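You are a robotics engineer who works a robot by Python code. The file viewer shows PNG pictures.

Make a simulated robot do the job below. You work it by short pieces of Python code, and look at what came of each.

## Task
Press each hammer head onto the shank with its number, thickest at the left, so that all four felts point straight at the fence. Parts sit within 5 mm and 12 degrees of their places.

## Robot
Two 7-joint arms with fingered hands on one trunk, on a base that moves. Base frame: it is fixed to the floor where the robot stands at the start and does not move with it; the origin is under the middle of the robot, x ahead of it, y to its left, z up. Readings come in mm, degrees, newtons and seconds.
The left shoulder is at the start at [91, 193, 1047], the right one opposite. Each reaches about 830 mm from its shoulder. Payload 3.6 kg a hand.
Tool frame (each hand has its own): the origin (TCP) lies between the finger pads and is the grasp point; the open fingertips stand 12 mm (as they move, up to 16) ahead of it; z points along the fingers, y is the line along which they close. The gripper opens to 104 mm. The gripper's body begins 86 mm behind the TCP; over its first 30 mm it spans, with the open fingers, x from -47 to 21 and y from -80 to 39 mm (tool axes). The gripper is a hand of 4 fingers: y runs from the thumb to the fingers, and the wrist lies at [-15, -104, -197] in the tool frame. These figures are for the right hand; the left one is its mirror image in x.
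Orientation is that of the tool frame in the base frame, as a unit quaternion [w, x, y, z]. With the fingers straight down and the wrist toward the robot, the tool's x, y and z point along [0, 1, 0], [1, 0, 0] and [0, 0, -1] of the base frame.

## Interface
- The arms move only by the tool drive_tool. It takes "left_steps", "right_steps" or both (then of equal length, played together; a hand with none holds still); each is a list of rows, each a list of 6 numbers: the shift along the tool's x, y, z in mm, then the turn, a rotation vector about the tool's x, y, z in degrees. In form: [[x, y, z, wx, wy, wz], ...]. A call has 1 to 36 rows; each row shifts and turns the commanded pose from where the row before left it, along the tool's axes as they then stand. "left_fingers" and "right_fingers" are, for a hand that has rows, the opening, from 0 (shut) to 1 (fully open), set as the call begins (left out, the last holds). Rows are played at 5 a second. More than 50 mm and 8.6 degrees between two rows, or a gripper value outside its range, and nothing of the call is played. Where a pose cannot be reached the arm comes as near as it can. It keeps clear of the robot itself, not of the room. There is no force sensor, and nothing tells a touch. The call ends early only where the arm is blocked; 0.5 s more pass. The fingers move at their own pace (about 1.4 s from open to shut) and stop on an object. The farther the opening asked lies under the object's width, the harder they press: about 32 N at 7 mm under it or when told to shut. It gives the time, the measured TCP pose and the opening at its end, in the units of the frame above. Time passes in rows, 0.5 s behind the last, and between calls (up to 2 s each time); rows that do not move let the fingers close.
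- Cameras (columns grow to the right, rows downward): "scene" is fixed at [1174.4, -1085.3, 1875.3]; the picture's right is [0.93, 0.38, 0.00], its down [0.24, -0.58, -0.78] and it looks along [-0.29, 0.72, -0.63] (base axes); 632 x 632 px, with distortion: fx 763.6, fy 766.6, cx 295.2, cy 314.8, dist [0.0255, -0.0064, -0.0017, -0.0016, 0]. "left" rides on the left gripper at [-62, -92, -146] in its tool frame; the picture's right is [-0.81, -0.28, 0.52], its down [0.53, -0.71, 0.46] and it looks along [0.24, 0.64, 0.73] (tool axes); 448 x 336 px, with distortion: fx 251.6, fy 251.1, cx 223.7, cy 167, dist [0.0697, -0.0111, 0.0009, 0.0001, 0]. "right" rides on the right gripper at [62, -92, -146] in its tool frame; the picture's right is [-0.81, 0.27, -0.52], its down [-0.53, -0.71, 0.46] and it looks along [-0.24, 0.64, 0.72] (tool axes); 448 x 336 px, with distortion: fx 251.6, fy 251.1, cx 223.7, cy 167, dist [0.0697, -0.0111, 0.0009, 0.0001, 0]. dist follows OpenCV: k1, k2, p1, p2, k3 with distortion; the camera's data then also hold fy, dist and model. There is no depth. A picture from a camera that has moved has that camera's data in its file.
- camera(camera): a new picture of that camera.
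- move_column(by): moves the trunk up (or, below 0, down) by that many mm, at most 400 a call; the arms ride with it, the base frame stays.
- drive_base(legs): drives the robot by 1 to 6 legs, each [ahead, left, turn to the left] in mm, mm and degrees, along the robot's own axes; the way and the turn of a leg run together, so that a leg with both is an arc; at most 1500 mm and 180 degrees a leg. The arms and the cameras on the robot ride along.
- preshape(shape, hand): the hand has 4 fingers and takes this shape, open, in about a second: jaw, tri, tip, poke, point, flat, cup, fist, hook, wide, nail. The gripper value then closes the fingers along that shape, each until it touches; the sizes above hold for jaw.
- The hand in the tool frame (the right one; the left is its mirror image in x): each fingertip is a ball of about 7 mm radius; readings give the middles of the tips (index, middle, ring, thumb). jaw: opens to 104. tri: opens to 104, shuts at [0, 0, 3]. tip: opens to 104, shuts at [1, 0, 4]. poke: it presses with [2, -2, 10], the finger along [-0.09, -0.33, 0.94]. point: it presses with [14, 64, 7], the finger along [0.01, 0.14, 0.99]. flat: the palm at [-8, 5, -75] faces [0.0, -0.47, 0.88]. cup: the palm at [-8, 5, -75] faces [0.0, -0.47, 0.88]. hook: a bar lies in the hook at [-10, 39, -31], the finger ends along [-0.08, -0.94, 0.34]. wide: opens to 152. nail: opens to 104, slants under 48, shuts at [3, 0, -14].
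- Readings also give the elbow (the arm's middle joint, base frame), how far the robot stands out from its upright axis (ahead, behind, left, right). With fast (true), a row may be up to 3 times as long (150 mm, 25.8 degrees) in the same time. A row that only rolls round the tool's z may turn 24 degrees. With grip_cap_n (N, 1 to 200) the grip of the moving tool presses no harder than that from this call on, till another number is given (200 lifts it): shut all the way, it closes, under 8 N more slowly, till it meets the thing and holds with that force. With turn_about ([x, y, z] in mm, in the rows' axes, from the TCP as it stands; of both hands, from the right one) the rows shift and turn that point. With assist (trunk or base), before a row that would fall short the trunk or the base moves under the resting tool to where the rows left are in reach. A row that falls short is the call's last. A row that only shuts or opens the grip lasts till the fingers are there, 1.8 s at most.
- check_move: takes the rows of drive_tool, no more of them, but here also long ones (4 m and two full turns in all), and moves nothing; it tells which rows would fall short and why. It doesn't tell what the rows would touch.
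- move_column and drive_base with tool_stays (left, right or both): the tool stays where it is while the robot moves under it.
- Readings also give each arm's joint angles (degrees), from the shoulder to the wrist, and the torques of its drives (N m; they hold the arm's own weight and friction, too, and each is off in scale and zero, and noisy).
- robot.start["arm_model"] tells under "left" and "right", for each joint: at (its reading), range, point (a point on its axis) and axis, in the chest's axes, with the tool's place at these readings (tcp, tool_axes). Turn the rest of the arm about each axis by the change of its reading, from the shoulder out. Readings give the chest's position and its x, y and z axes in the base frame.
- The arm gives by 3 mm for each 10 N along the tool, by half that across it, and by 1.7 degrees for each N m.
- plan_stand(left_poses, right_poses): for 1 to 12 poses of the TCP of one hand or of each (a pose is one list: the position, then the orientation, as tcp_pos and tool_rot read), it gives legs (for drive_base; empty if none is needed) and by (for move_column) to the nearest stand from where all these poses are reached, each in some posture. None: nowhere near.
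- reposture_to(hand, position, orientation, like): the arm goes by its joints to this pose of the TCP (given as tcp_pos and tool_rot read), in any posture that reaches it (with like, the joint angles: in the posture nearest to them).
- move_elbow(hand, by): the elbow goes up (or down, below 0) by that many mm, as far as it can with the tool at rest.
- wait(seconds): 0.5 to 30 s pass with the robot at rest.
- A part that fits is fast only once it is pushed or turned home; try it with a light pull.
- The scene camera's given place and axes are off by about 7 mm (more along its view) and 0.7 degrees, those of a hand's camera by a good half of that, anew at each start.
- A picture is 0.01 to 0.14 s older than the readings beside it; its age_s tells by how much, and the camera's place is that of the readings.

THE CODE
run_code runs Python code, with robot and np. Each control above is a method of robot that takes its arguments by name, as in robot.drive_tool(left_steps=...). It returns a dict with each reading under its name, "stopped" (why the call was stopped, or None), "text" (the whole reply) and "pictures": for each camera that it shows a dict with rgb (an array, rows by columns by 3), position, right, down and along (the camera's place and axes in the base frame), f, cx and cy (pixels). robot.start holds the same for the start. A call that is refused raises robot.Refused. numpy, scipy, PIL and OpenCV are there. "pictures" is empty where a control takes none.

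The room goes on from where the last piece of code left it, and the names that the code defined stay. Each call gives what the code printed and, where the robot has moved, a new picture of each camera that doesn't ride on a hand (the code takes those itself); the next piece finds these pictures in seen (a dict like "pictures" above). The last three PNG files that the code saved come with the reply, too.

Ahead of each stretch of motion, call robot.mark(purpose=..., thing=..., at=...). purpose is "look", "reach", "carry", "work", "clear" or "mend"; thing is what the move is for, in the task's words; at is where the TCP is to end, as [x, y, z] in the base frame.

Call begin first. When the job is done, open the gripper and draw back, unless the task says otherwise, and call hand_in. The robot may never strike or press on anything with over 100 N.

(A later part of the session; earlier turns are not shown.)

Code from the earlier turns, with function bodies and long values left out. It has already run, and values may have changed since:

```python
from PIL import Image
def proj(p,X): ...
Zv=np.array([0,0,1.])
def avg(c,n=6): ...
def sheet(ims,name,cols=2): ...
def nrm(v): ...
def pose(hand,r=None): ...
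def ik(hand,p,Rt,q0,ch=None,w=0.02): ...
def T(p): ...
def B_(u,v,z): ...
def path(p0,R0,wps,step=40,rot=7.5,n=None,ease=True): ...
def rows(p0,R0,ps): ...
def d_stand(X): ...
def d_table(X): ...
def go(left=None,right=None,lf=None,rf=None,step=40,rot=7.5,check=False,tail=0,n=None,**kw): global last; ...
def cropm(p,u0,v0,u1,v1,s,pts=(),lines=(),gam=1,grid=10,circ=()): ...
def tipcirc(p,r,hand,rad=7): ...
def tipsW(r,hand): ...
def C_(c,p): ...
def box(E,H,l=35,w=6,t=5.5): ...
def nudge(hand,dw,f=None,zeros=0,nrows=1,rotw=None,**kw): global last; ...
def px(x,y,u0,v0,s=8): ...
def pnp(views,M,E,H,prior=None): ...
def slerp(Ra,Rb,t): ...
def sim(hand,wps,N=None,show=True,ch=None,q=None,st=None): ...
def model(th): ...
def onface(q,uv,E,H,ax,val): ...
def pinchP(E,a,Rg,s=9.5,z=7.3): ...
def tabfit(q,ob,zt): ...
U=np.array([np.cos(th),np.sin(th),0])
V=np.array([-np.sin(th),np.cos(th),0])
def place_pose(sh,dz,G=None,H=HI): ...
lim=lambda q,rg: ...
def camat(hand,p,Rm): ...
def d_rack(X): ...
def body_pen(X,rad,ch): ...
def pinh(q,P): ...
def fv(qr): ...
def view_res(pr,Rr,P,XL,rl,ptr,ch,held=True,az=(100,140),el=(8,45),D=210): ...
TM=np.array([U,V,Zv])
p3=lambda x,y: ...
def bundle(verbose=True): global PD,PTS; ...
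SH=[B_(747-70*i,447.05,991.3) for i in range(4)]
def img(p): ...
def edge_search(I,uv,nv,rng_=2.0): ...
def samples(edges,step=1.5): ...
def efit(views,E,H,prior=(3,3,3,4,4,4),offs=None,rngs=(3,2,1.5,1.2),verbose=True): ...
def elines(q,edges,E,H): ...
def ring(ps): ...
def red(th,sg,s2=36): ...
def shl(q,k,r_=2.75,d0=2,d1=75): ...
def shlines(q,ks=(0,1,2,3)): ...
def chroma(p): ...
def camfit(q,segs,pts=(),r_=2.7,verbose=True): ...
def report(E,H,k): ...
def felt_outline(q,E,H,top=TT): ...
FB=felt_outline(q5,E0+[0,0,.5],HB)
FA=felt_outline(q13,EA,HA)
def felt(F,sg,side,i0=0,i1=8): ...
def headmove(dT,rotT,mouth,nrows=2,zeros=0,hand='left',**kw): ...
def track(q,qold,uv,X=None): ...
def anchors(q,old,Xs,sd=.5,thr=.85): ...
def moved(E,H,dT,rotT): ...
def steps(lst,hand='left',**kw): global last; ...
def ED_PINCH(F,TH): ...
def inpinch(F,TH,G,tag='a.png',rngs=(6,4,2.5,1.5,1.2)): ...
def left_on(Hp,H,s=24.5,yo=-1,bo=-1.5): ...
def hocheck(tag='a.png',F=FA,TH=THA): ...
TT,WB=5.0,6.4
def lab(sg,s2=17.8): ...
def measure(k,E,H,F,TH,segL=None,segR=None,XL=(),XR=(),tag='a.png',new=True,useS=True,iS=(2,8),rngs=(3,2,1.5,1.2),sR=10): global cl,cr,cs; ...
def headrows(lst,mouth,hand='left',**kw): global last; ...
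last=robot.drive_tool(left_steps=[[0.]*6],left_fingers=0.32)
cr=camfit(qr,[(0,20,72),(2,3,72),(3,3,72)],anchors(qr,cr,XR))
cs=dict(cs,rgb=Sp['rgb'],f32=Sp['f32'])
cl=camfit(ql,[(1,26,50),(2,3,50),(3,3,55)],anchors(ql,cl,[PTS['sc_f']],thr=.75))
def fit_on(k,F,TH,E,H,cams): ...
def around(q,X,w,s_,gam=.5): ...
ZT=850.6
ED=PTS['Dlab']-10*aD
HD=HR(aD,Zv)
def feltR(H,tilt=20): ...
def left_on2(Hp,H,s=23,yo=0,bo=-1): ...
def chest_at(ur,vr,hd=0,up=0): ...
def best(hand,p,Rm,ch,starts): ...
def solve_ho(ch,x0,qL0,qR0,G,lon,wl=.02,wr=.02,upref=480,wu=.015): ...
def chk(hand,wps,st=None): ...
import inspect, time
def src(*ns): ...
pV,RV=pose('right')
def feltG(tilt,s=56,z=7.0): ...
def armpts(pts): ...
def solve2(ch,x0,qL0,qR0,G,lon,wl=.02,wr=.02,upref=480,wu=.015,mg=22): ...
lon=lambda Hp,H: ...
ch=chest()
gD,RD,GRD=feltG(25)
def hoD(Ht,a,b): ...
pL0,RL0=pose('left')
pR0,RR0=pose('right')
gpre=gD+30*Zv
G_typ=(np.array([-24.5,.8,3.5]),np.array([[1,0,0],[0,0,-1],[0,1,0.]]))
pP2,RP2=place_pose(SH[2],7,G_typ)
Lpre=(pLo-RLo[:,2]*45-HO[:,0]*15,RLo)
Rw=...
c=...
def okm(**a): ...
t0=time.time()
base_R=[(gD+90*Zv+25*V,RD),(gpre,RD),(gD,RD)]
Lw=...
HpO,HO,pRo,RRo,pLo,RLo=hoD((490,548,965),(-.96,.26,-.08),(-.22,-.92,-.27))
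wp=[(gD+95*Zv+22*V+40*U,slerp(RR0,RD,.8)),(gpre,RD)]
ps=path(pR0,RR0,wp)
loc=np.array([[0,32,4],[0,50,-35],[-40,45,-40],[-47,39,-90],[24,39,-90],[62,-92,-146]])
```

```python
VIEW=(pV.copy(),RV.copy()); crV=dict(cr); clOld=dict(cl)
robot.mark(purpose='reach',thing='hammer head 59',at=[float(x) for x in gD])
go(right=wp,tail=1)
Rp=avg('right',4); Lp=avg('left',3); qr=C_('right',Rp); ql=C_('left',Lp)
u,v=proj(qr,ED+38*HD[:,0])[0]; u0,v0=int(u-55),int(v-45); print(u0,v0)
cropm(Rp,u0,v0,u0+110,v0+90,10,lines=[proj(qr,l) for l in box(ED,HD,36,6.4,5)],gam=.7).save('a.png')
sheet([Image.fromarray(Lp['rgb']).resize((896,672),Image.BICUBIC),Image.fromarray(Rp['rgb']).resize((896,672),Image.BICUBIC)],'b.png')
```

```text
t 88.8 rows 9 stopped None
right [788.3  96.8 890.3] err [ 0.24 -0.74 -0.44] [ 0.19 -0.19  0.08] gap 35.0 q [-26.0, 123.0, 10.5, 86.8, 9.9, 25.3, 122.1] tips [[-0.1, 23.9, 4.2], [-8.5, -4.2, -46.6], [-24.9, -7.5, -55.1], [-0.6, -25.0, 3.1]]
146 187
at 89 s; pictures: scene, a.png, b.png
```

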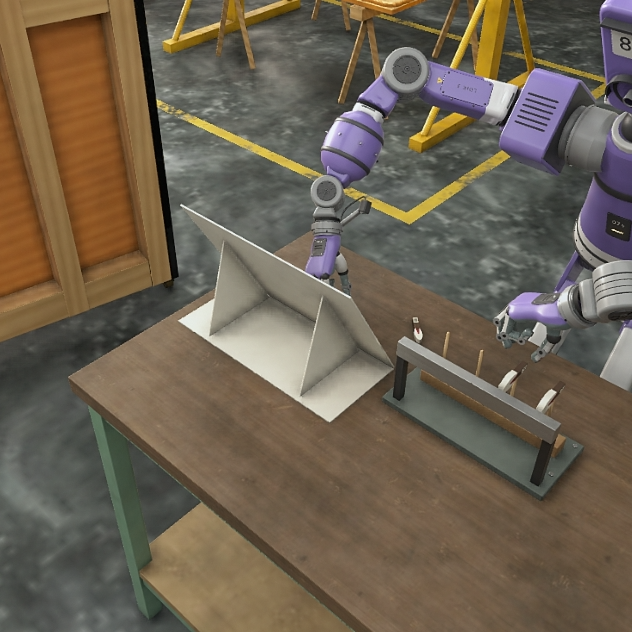

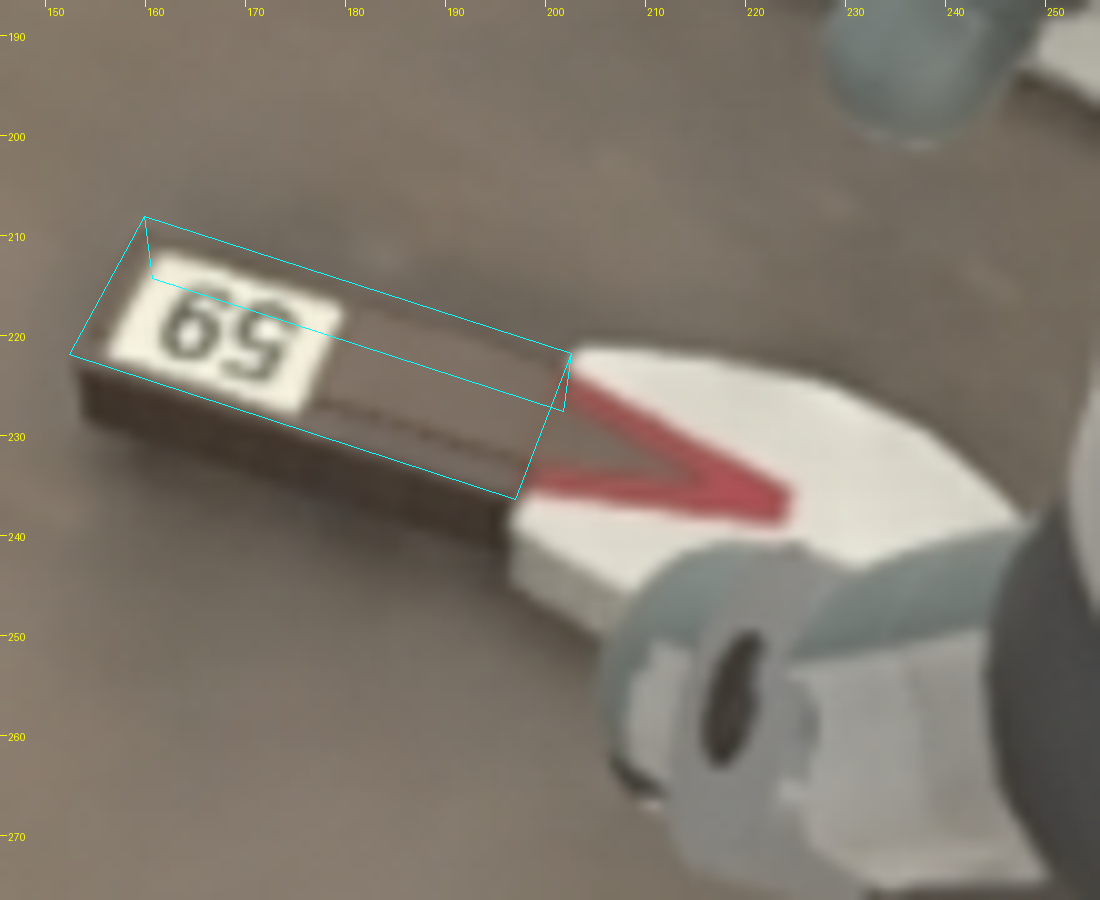

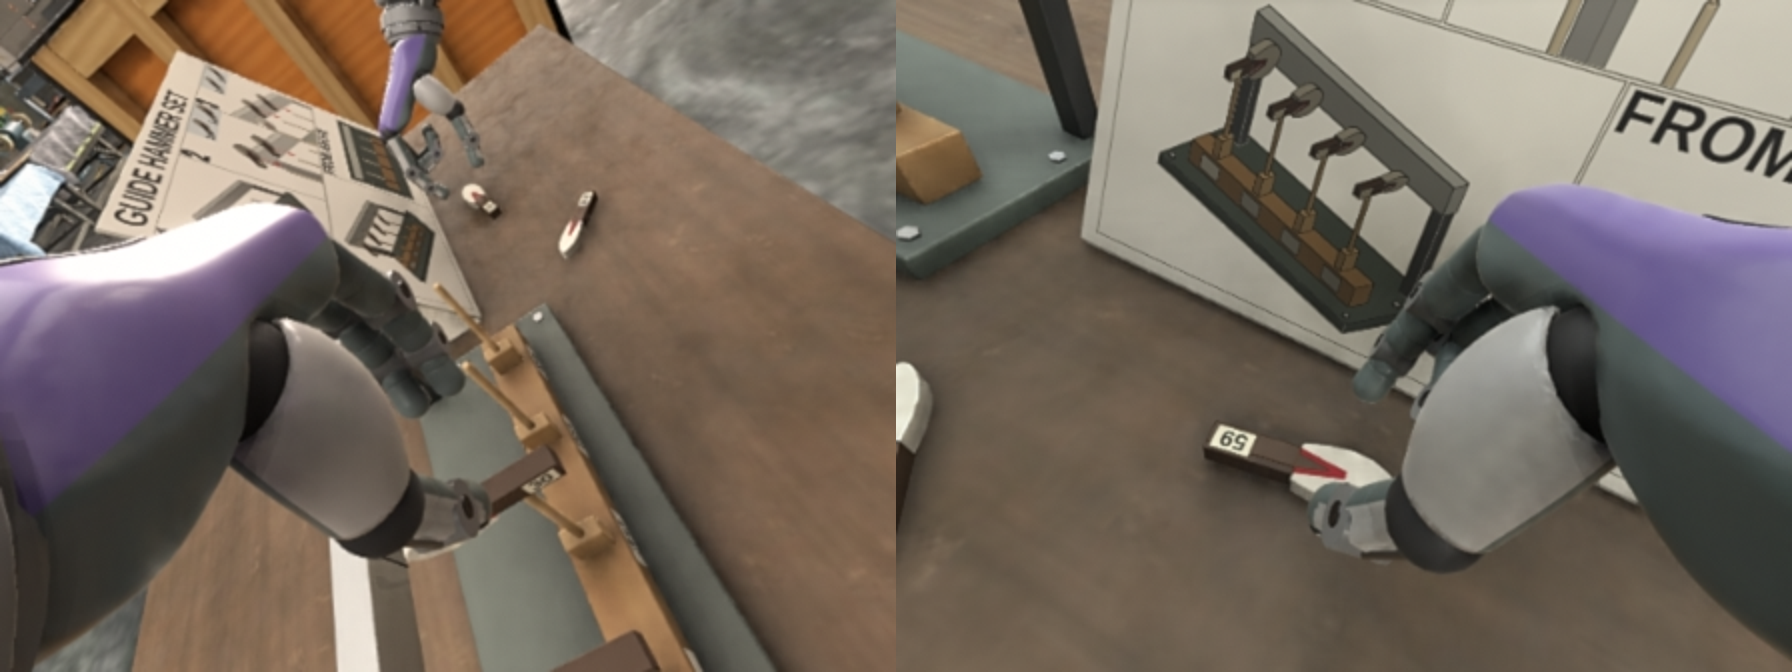

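```python
ob={k:px(*v,146,187,10) for k,v in dict(l1=(300,416),l2=(104,358),l3=(160,248),l4=(345,306),ra1=(783,527),ra2=(796,488),fb1=(507,517),fb2=(575,347),rb1=(523,489),rb2=(567,370)).items()}
E_,H_,THD=tabfit(qr,ob,ZT+10); print('\nTHD',THD)
Fp=felt_outline(qr,E_,H_*[1,-1,1]); print(Fp.round(1).tolist())
print('new',T(E_),TM@H_[:,0],'old',T(ED),TM@HD[:,0])
Fe=FA+(FA-FB); print('extrap',Fe.round(1).tolist())
FD=Fp.copy(); FD[:2]=Fe[:2]
cropm(Rp,146,187,256,277,10,lines=elines(qr,lab(1)+red(THD,1)+felt(FD,1,1)+felt(FD,1,-1)+felt(FD,-1,-1,5,8),E_,H_),circ=tipcirc(qr,last,'right'),gam=.7).save('a.png')
u,v=proj(ql,gpre)[0]; cropm(Lp,int(u-50),int(v-50),int(u+40),int(v+40),10,gam=.7,circ=tipcirc(ql,last,'right')).save('b.png')
```

```text
l1 [17.98 -4.84  5.  ]; l2 [ 2.2  -5.06  5.  ]; l3 [2.15 4.99 5.  ]; l4 [17.68  4.91  5.  ]; ra1 [55.58 -1.67  5.  ]; ra2 [55.71  1.67  5.  ]; fb1 [35.56 -7.52  5.  ]; fb2 [35.92  7.4   5.  ]; rb1 [35.95 -5.05  5.  ]; rb2 [35.95  5.31  5.  ]; 
THD [ 5.    6.4   2.1  17.8   4.8  55.65  1.67 35.74  7.46  5.18]
[[66.3, 0.0], [71.5, 3.3], [70.1, 6.6], [77.8, 18.3], [62.3, 9.7], [58.7, 10.2], [55.1, 10.7], [51.2, 10.2], [47.1, 9.9]]
new [316.78 495.84 855.6 ] [-0.98 -0.2   0.  ] old [317.18 495.13 855.6 ] [-0.98 -0.19  0.  ]
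extrap [[76.7, 0.0], [74.6, 4.0], [70.4, 6.7], [66.4, 8.7], [62.4, 9.9], [58.8, 10.5], [55.0, 11.0], [51.0, 10.8], [46.7, 10.3]]
at 89 s; pictures: a.png, b.png
```

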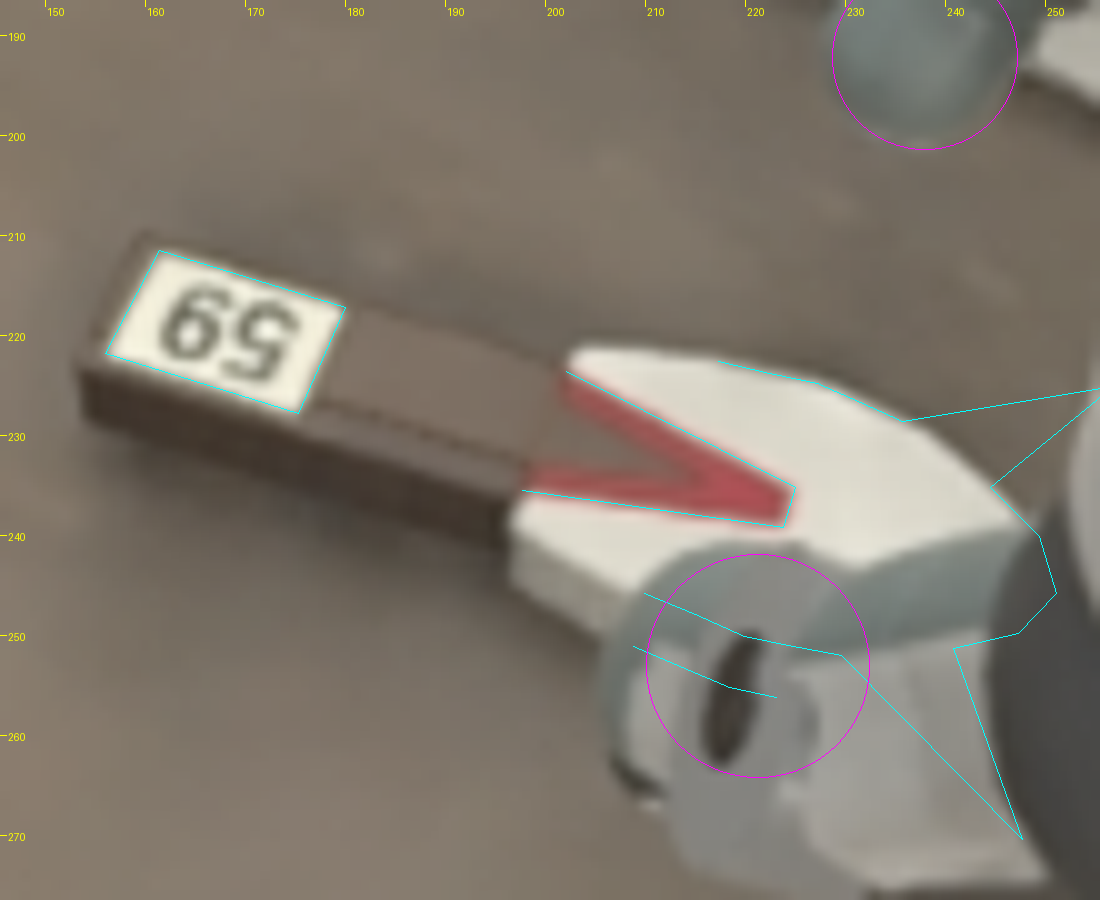

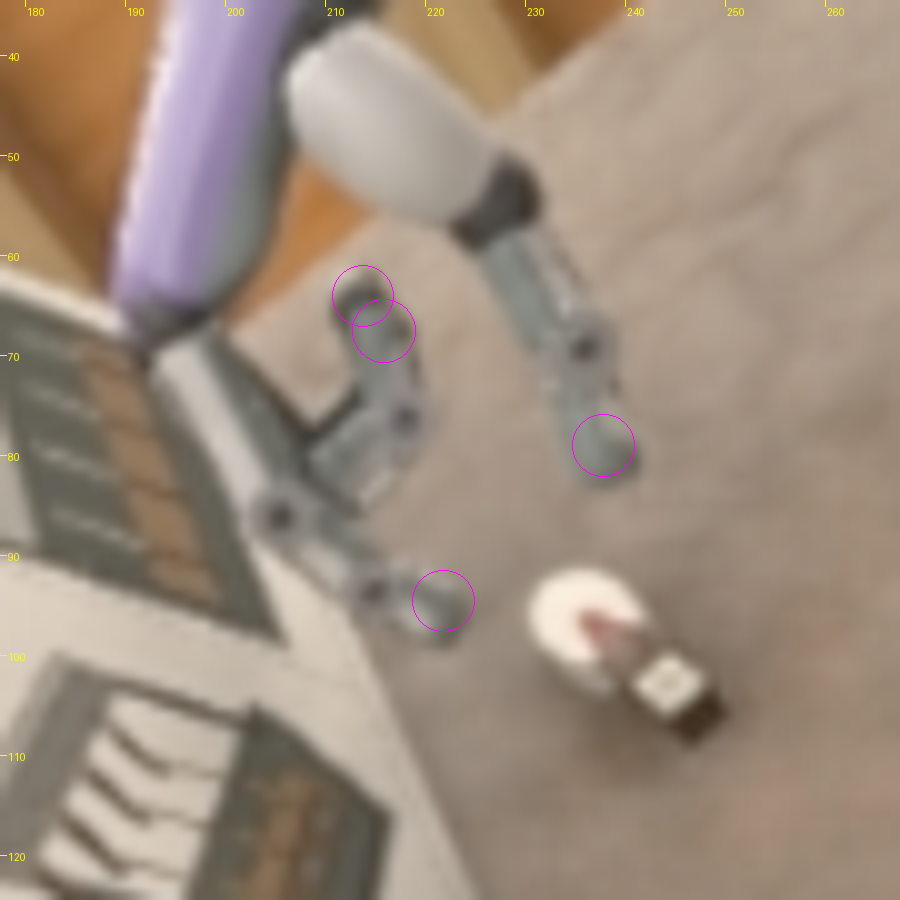

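```python
ED,HD=E_,H_
FD=Fe.copy(); FD[:,1]=np.maximum(0,FD[:,1]-.25); FD[0,0]=76.6
gD,RD,GRD=feltG(25,s=55)
print(T(gD))
robot.mark(purpose='reach',thing='hammer head 59',at=[float(x) for x in gD])
go(right=[(gD,RD)],n=2,tail=1)
print((tipsW(last,'right')[[0,3]]-ED)@HD)
Rp=avg('right',3); qr=C_('right',Rp)
edD=lab(1)+red(THD,1)+felt(FD,1,1,2,8)
E2,H2,_=efit([(qr,edD)],ED,HD,prior=(2,2,1,1,1,2))
cropm(Rp,125,170,255,270,8,lines=elines(qr,edD,E2,H2),circ=tipcirc(qr,last,'right'),gam=.7).save('a.png')
```

```text
[261.04 483.83 860.74]
t 89.6 rows 2 stopped None
right [789.1  99.2 862.8] err [0.26 1.6  2.06] [ 0.11  0.07 -0.05] gap 35.8 q [-32.9, 121.9, 15.3, 84.5, 10.9, 24.7, 118.4] tips [[-0.1, 23.9, 4.2], [-8.5, -4.2, -46.6], [-24.9, -7.5, -55.1], [1.2, -25.0, 3.4]]
[[ 55.37  23.07   3.31]
 [ 54.48 -25.82   4.67]]
rms 0.10 shift [ 0.44 -0.16 -0.12] rot [ 0.38 -0.26 -0.05] sd [0.16 0.44 0.66] [0.91 0.96 0.61] offs [-0.  0. -0.]
at 90 s; pictures: scene, a.png
```

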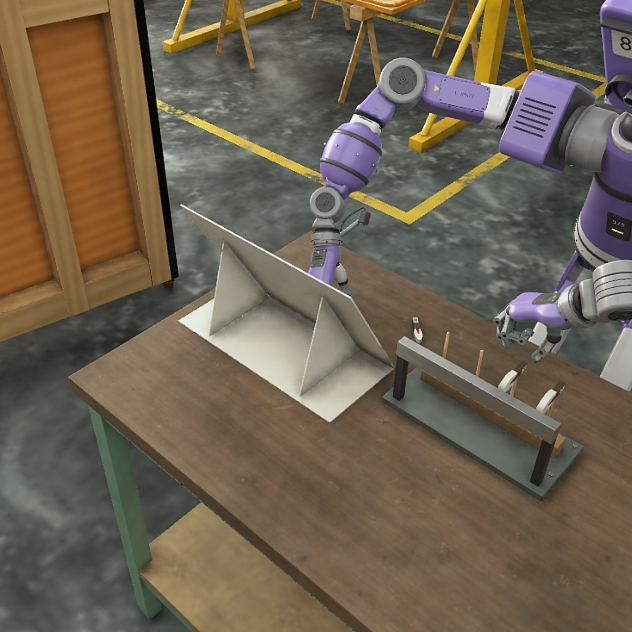

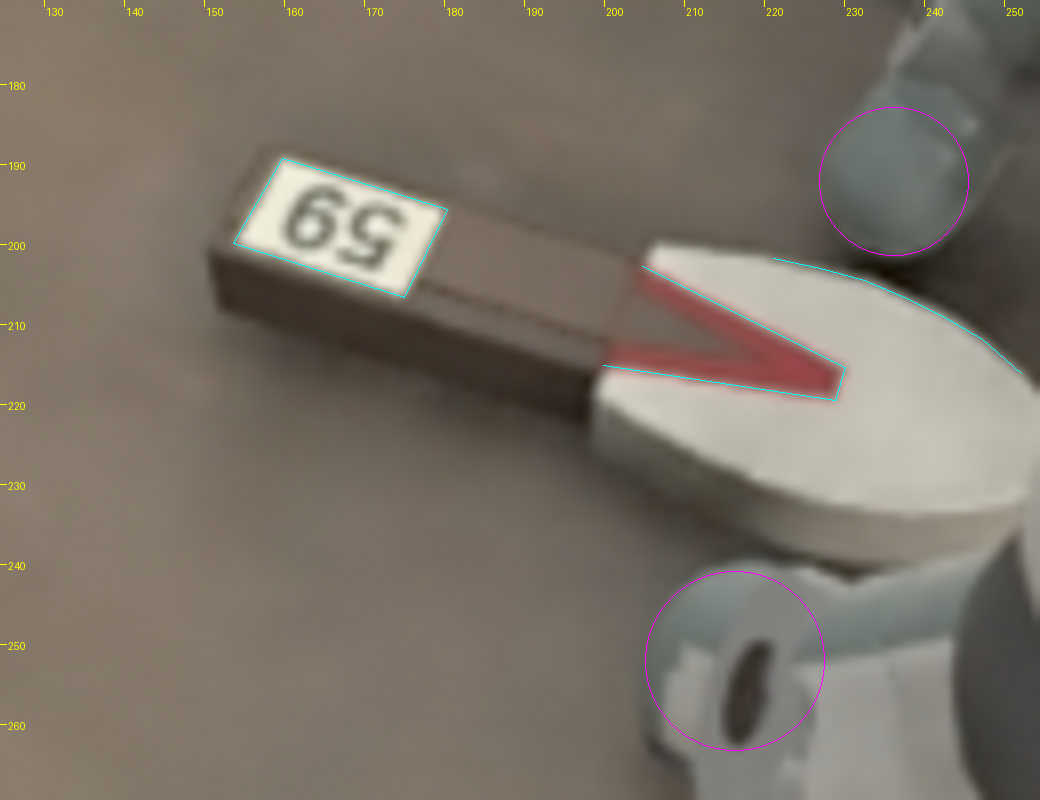

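```python
nudge('right',[0,0,0],f=0,zeros=3,grip_cap_n=15)
print((tipsW(last,'right')[[0,3]]-ED)@HD)
Rp=avg('right',3); qr=C_('right',Rp)
edD=lab(1)+red(THD,1)+felt(FD,1,1,2,8)+felt(FD,1,-1,5,8)
E2,H2,_=efit([(qr,edD)],ED,HD,prior=(2,2,1.5,3,3,3),rngs=(5,3,2,1.5,1.2))
cropm(Rp,125,170,255,270,8,lines=elines(qr,edD,E2,H2),circ=tipcirc(qr,last,'right'),gam=.7).save('a.png')
```

```text
t 90.9 stopped None right [789.3, 97.7, 863.1] gap 12.8 tips [[0.6, 13.0, 4.8], [-8.8, -3.4, -48.1], [-25.2, -6.9, -55.7], [0.7, -18.9, 4.0]] tq [10.1, 5.38, 2.93, -2.48, -0.12, -0.3, -0.15]
[[ 54.03  13.64   3.43]
 [ 54.22 -18.26   4.13]]
rms 0.12 shift [ 0.05 -1.16  0.08] rot [ 1.16 -0.54 -1.92] sd [0.18 0.6  0.85] [1.57 1.48 0.89] offs [0. 0. 0.]
at 91 s; pictures: scene, a.png
```

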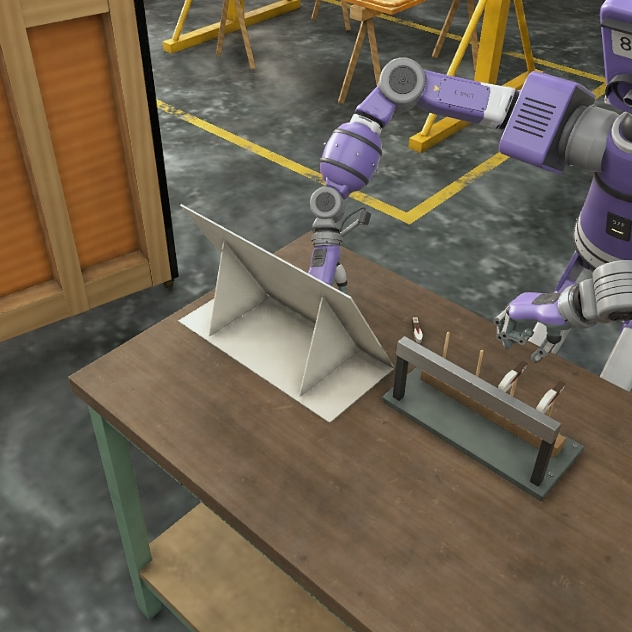

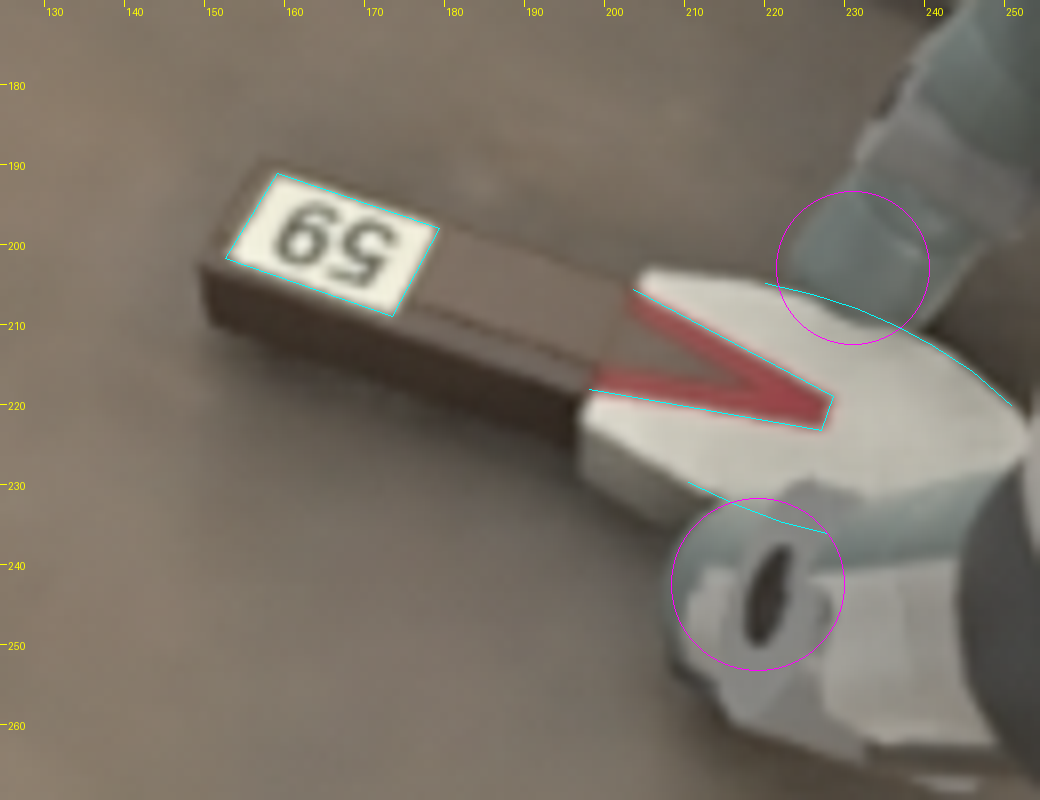

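```python
pr,Rr=pose('right'); GRD=(Rr.T@(E2-pr),Rr.T@H2); GRD0=GRD
robot.mark(purpose='carry',thing='hammer head 59',at=[float(x) for x in pRo])
steps([(0,0,6),(0,2,9),(1,5,14)],hand='right')
def inpD(G,tag='a.png',rngs=(6,4,2.5,1.5,1.2)):
    Rp=avg('right',3); q=C_('right',Rp); pr,Rr=pose('right'); ed=lab(1)+red(THD,1)+felt(FD,1,1,2,4)+[([0,-WB,-TT],[35,-WB,-TT]),([0,-WB,-TT],[0,-WB,TT]),([36,THD[8],TT],list(np.r_[FD[8],TT]))]
    E,H,_=efit([(q,ed)],pr+Rr@G[0],Rr@G[1],prior=(1.5,1.5,1.5,4,4,4),rngs=rngs)
    print('right tips',(tipsW(last,'right')[[0,3]]-E)@H)
    cropm(Rp,125,170,255,270,8,lines=elines(q,ed,E,H),gam=.7).save(tag)
    return (Rr.T@(E-pr),Rr.T@H),E,H
GRD,E2,H2=inpD(GRD)
```

```text
t 92.0 stopped None [263.69 491.68 889.3 ] moved [ 2.25  7.59 26.2 ] gap 13.4 tips [[1.2, 13.2, 4.7], [-8.8, -2.5, -57.9], [-25.7, -6.5, -65.0], [-0.2, -18.2, 3.1]] tq [12.51, 7.05, 4.95, -3.73, 0.31, 0.1, 0.02]
rms 0.11 shift [ 0.77 -0.41 -0.07] rot [ 1.31 -1.18  2.52] sd [0.16 0.39 0.69] [0.78 1.26 0.73] offs [-0.  0. -0.]
right tips [[ 52.97  15.24   2.17]
 [ 54.59 -16.12   4.24]]
at 92 s; pictures: scene, a.png
```

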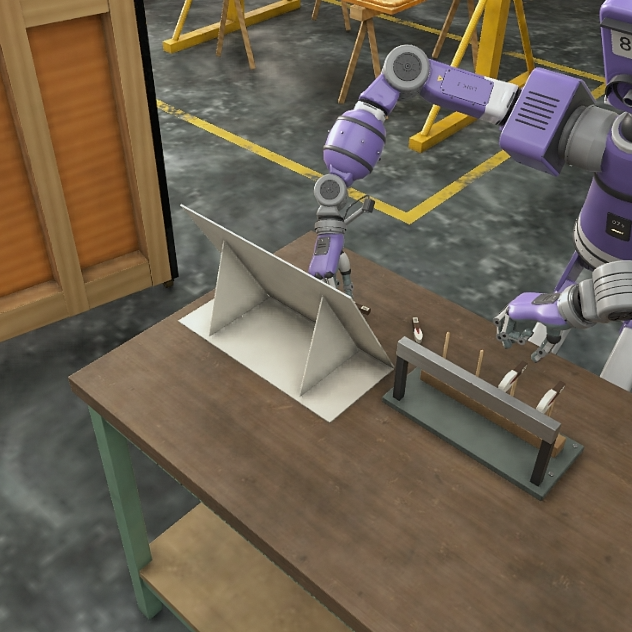

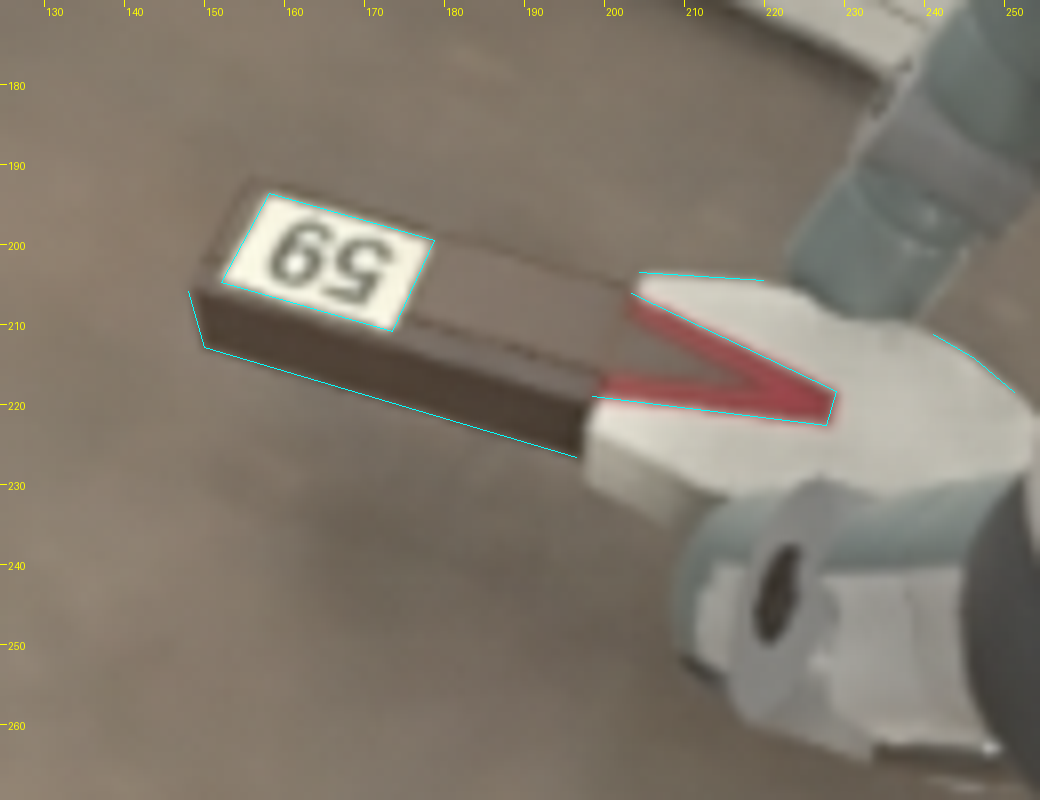

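```python
HpO,HO,pRo,RRo,pLo,RLo=hoD((490,550,965),(-.96,.26,-.08),(-.22,-.92,-.27))
pL0,RL0=pose('left'); pR0,RR0=pose('right')
Lpre=(pLo-HO[:,0]*32-HO[:,1]*28,RLo)
Lw=[(B_(610,530,1045),slerp(RL0,RLo,.5)),Lpre]
Rw=[(B_(320,525,930),slerp(RR0,RRo,.35)),(pRo,RRo)]
def handpts(hand,p,Rm):
    sg=1 if hand=='right' else -1
    loc=np.array([[0,24,4],[0,-25,3],[-10,24,4],[0,46,-32],[-32,40,-35],[-25,-7,-57],[0,-42,-25],[0,-58,-75],[-12,20,-95],[-12,-40,-130],[-15,-104,-197],[62,-92,-146]])*[sg,1,1]
    return p+loc@Rm.T,np.array([8,10,8,11,11,9,11,24,32,38,45,24.])
def clear2(Lw,Rw,N=None,st=None):
    stL,stR=st or (pose('left'),pose('right'))
    N=N or max(len(path(*stL,Lw)),len(path(*stR,Rw))); qL=np.array(last['left_joint angles']); qr_=np.array(last['right_joint angles'])
    for (pl,Rl),(pr,Rr) in zip(path(*stL,Lw,n=N),path(*stR,Rw,n=N)):
        A_,ra=handpts('left',pl,Rl); B2,rb=handpts('right',pr,Rr); D_=np.linalg.norm(A_[:,None]-B2[None],axis=2)-ra[:,None]-rb[None]; i,j=np.unravel_index(D_.argmin(),D_.shape)
        qL,e1=ik('left',pl,Rl,qL); qr_,e2=ik('right',pr,Rr,qr_)
        print(T(pl).round(),T(pr).round(),'hands %.0f'%D_.min(),(int(i),int(j)),'rackL %.0f R %.0f standR %.0f tabL %.0f'%((d_rack(A_)-ra).min(),(d_rack(B2)-rb).min(),(d_stand(B2)-rb).min(),(d_table(A_)-ra).min()),qL.round().astype(int),qr_.round().astype(int))
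clear2(Lw+[(pLo,RLo)],Rw+[(pRo,RRo)])
go(left=Lw+[(pLo,RLo)],right=Rw+[(pRo,RRo)],check=True);
```

```text
[ 675.  453. 1043.] [267. 494. 893.] hands 372 (3, 11) rackL 18 R 203 standR 28 tabL 175 [111  31 -65  74 109 -82 -52] [-23 122   8  91  10  23 122]
[ 668.  464. 1043.] [275. 500. 900.] hands 351 (3, 11) rackL 21 R 196 standR 36 tabL 178 [112  31 -66  78 106 -83 -53] [-19 123   5  94  10  22 124]
[ 661.  475. 1044.] [283. 505. 906.] hands 331 (3, 11) rackL 21 R 189 standR 44 tabL 177 [113  31 -67  83 104 -84 -55] [-16 124   3  97  11  20 126]
[ 653.  485. 1044.] [291. 510. 912.] hands 311 (8, 11) rackL 23 R 182 standR 52 tabL 176 [114  31 -68  87 102 -84 -56] [-14 126   1 100  12  18 128]
[ 645.  495. 1045.] [299. 515. 918.] hands 286 (8, 11) rackL 27 R 175 standR 59 tabL 174 [115  30 -70  92  99 -85 -58] [-12 127  -1 102  13  17 130]
[ 637.  504. 1045.] [308. 520. 924.] hands 262 (8, 11) rackL 34 R 167 standR 66 tabL 173 [116  29 -71  95  97 -86 -59] [-10 128  -2 105  14  15 131]
[ 628.  513. 1045.] [317. 524. 928.] hands 239 (8, 11) rackL 41 R 160 standR 72 tabL 171 [117  28 -72  99  94 -86 -60] [ -8 130  -3 107  15  14 133]
[ 619.  522. 1045.] [327. 527. 933.] hands 217 (8, 11) rackL 47 R 151 standR 78 tabL 169 [119  27 -74 103  91 -87 -62] [ -7 131  -4 109  16  12 135]
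[ 610.  530. 1045.] [338. 531. 937.] hands 196 (8, 11) rackL 53 R 142 standR 83 tabL 167 [120  25 -76 106  89 -88 -63] [ -6 133  -4 112  18  10 137]
[ 600.  539. 1043.] [351. 536. 942.] hands 176 (8, 11) rackL 59 R 131 standR 88 tabL 164 [121  23 -77 110  86 -89 -64] [ -5 134  -4 114  20   8 139]
[ 590.  549. 1038.] [364. 540. 946.] hands 158 (8, 11) rackL 65 R 120 standR 94 tabL 157 [122  21 -80 113  82 -89 -65] [ -5 136  -3 117  21   6 140]
[ 579.  559. 1030.] [378. 544. 950.] hands 144 (8, 11) rackL 71 R 110 standR 99 tabL 149 [122  19 -82 116  78 -90 -66] [ -4 138  -3 119  23   4 142]
[ 568.  568. 1021.] [391. 548. 954.] hands 126 (4, 1) rackL 76 R 100 standR 105 tabL 136 [122  17 -85 119  74 -90 -66] [ -3 140  -2 121  25   2 144]
[ 555.  576. 1010.] [404. 552. 958.] hands 103 (4, 1) rackL 82 R 92 standR 109 tabL 122 [123  13 -89 121  69 -91 -67] [ -3 142  -1 123  27   1 146]
[542. 581. 999.] [415. 555. 961.] hands 83 (4, 1) rackL 87 R 86 standR 114 tabL 107 [123  10 -93 122  65 -91 -69] [ -3 143   0 125  29   0 148]
[527. 583. 988.] [424. 558. 963.] hands 67 (4, 1) rackL 90 R 82 standR 117 tabL 92 [123   7 -97 122  60 -91 -71] [ -3 145   1 126  31  -1 150]
[511. 581. 978.] [431. 560. 965.] hands 50 (2, 1) rackL 89 R 79 standR 119 tabL 79 [ 123    3 -101  121   55  -91  -74] [ -3 146   1 127  32  -2 152]
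[487. 571. 968.] [434. 561. 966.] hands 30 (2, 1) rackL 80 R 78 standR 121 tabL 69 [ 123   -1 -103  116   53  -89  -76] [ -3 147   2 127  43  -2 144]
[467. 561. 963.] [435. 561. 966.] hands 17 (5, 6) rackL 73 R 78 standR 121 tabL 64 [ 122   -4 -103  110   53  -88  -78] [ -3 147   2 127  53  -2 135]
19 rows: every row is in reach
left fingertips at the last pose, as now bent (base frame): [[1019.0, 93.0, 940.0], [1005.0, 103.0, 939.0], [1018.0, 154.0, 983.0], [1002.0, 90.0, 986.0]]
right fingertips at the last pose, as now bent (base frame): [[974.0, 97.0, 957.0], [941.0, 121.0, 1009.0], [929.0, 134.0, 1008.0], [990.0, 122.0, 968.0]]
at 92 s; pictures: scene
```

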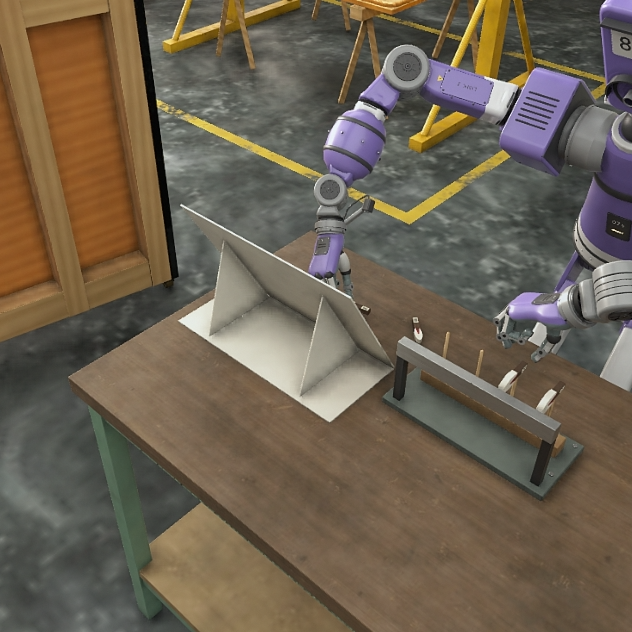

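```python
c=go(left=Lw,right=Rw,check=True)
if c['text'].startswith('every'):
    robot.mark(purpose='carry',thing='hammer head 59',at=[float(x) for x in pRo])
    go(left=Lw,right=Rw,tail=1)
    GRD,E2,H2=inpD(GRD)
    Rp=avg('right',2); Lp=avg('left',3); ql=C_('left',Lp)
    sheet([cropm(Lp,0,0,448,336,2,lines=[proj(ql,l) for l in box(E2,H2,36,6.4,5)],grid=0),Image.fromarray(Rp['rgb']).resize((896,672),Image.BICUBIC)],'b.png')
```

```text
18 rows: every row is in reach
left fingertips at the last pose, as now bent (base frame): [[1060.0, 96.0, 950.0], [1046.0, 107.0, 950.0], [1059.0, 158.0, 994.0], [1043.0, 93.0, 997.0]]
right fingertips at the last pose, as now bent (base frame): [[974.0, 97.0, 957.0], [941.0, 122.0, 1009.0], [929.0, 134.0, 1008.0], [990.0, 123.0, 968.0]]
t 96.1 rows 18 stopped None
left [1049.5  101.4  974. ] err [-0.1   1.16  0.5 ] [ 0.09 -0.38 -0.42] gap 32.4 q [122.3, 2.0, -102.0, 120.1, 53.1, -90.8, -76.0] tips [[-7.4, 23.8, 3.9], [8.5, 23.0, 2.6], [25.3, -7.7, -56.3], [-0.6, -25.7, 3.4]]
right [979.  109.7 964.9] err [ 0.43  1.61 -1.1 ] [-0.38  0.29  0.12] gap 13.3 q [-3.2, 146.8, 2.2, 127.6, 35.7, -3.3, 151.6] tips [[1.2, 13.2, 4.7], [-9.2, -2.2, -58.8], [-26.4, -3.9, -66.1], [1.9, -17.6, 3.0]]
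rms 0.37 shift [-2.79  2.62  0.51] rot [23.44  1.44  2.81] sd [0.4  0.55 1.31] [3.41 4.87 0.34] offs [ 0. -0.  0.]
right tips [[ 56.35  10.79  -2.33]
 [ 54.48 -16.11  12.68]]
at 96 s; pictures: scene, a.png, b.png
```

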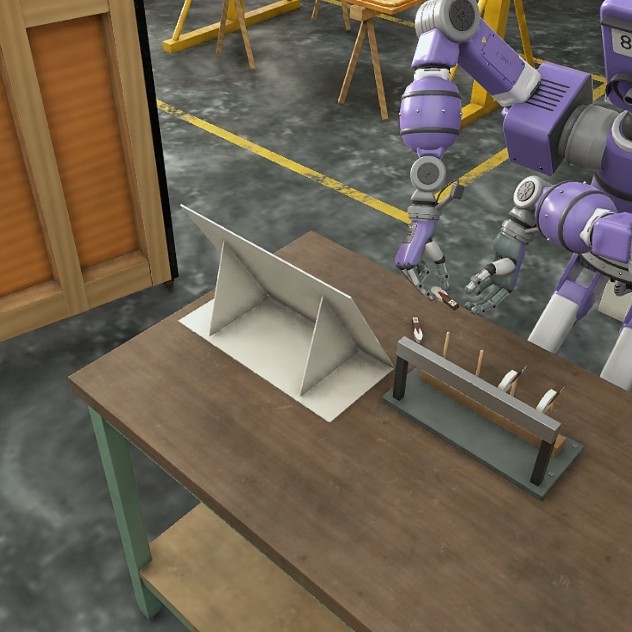

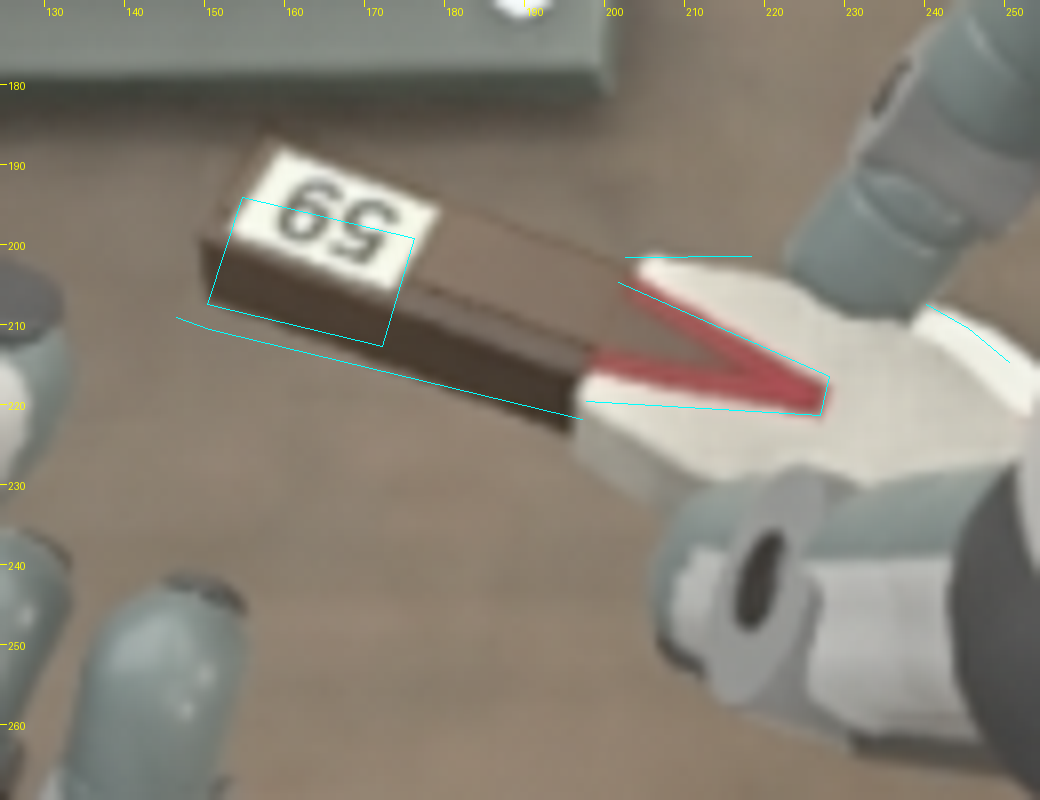

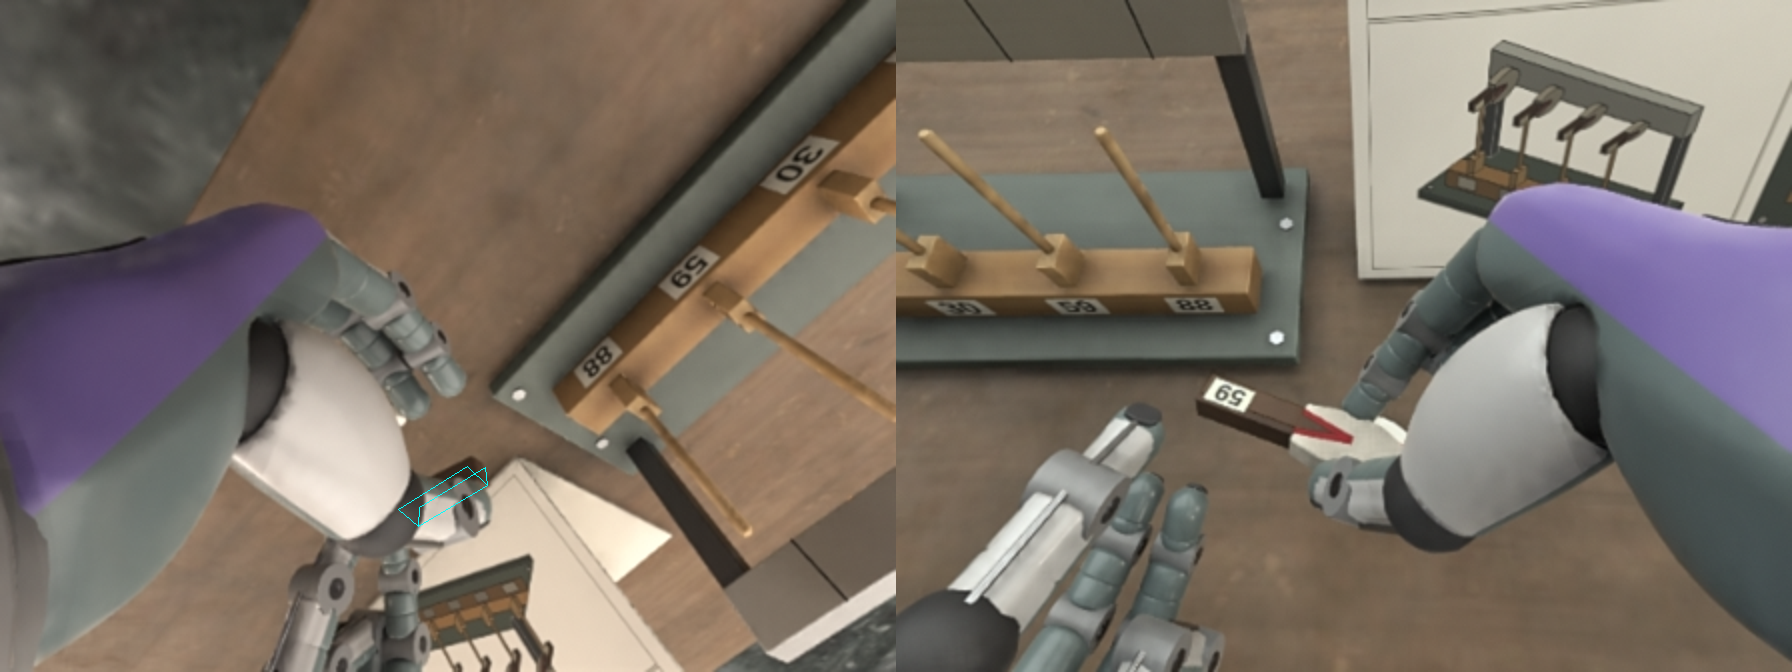

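```python
Rp=avg('right',3); qr=C_('right',Rp); Sp=avg('scene',4); qs=dict(cs,rgb=Sp['rgb'],f32=Sp['f32'])
ob={k:px(*v,125,170,8) for k,v in dict(l3=(277,146),l4=(442,209),l1=(394,292),l2=(226,232),ra2=(830,384),ra1=(823,414),fb2=(644,255),rb2=(634,274),rb1=(590,373),fb1=(576,392)).items()}
pr,Rr=pose('right'); E2,H2=pnp([(qr,ob)],model(THD),pr+Rr@GRD0[0],Rr@GRD0[1],prior=(3,3,3,5,5,5))
ed=lab(1)+red(THD,1)+[([0,-WB,-TT],[35,-WB,-TT]),([0,-WB,-TT],[0,-WB,TT]),([36,THD[8],TT],list(np.r_[FD[8],TT]))]
E2,H2,_=efit([(qr,ed)],E2,H2,prior=(1.5,1.5,1.5,3,3,3),rngs=(2,1.5,1.2))
print('right tips',(tipsW(last,'right')[[0,3]]-E2)@H2)
GRD=(Rr.T@(E2-pr),Rr.T@H2); print(GRD,GRD0)
u,v=proj(qs,E2+30*H2[:,0])[0]; u0,v0=int(u-35),int(v-28)
sheet([cropm(Rp,125,170,255,270,6,lines=elines(qr,ed,E2,H2),gam=.7),cropm(Sp,u0,v0,u0+70,v0+54,11,lines=elines(qs,lab(1)+felt(FD,1,-1),E2,H2)+[proj(qs,l) for l in box(E2,H2,36,6.4,5)],pts=proj(qs,[E2+H2@[22,WB,0]]),gam=.7),cropm(Sp,u0,v0,u0+70,v0+54,11,gam=.5)],'a.png')
```

```text
rms px 0.23 sd [0.19 0.34 0.75] [1.59 1.51 0.41]
rms 0.13 shift [-0.16  0.49 -0.88] rot [ 1.23 -1.73 -1.3 ] sd [0.19 0.37 0.95] [1.28 1.53 0.39] offs [ 0. -0. -0.]
right tips [[ 54.8   13.35   3.31]
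 [ 56.66 -17.39   5.28]]
(array([50.1 ,  3.05, 31.12]), array([[-0.91, -0.05,  0.42],
       [-0.06,  1.  , -0.  ],
       [-0.42, -0.03, -0.91]])) (array([47.98, -1.16, 30.83]), array([[-0.9 , -0.02,  0.43],
       [-0.03,  1.  , -0.02],
       [-0.43, -0.03, -0.9 ]]))
at 96 s; pictures: a.png
```

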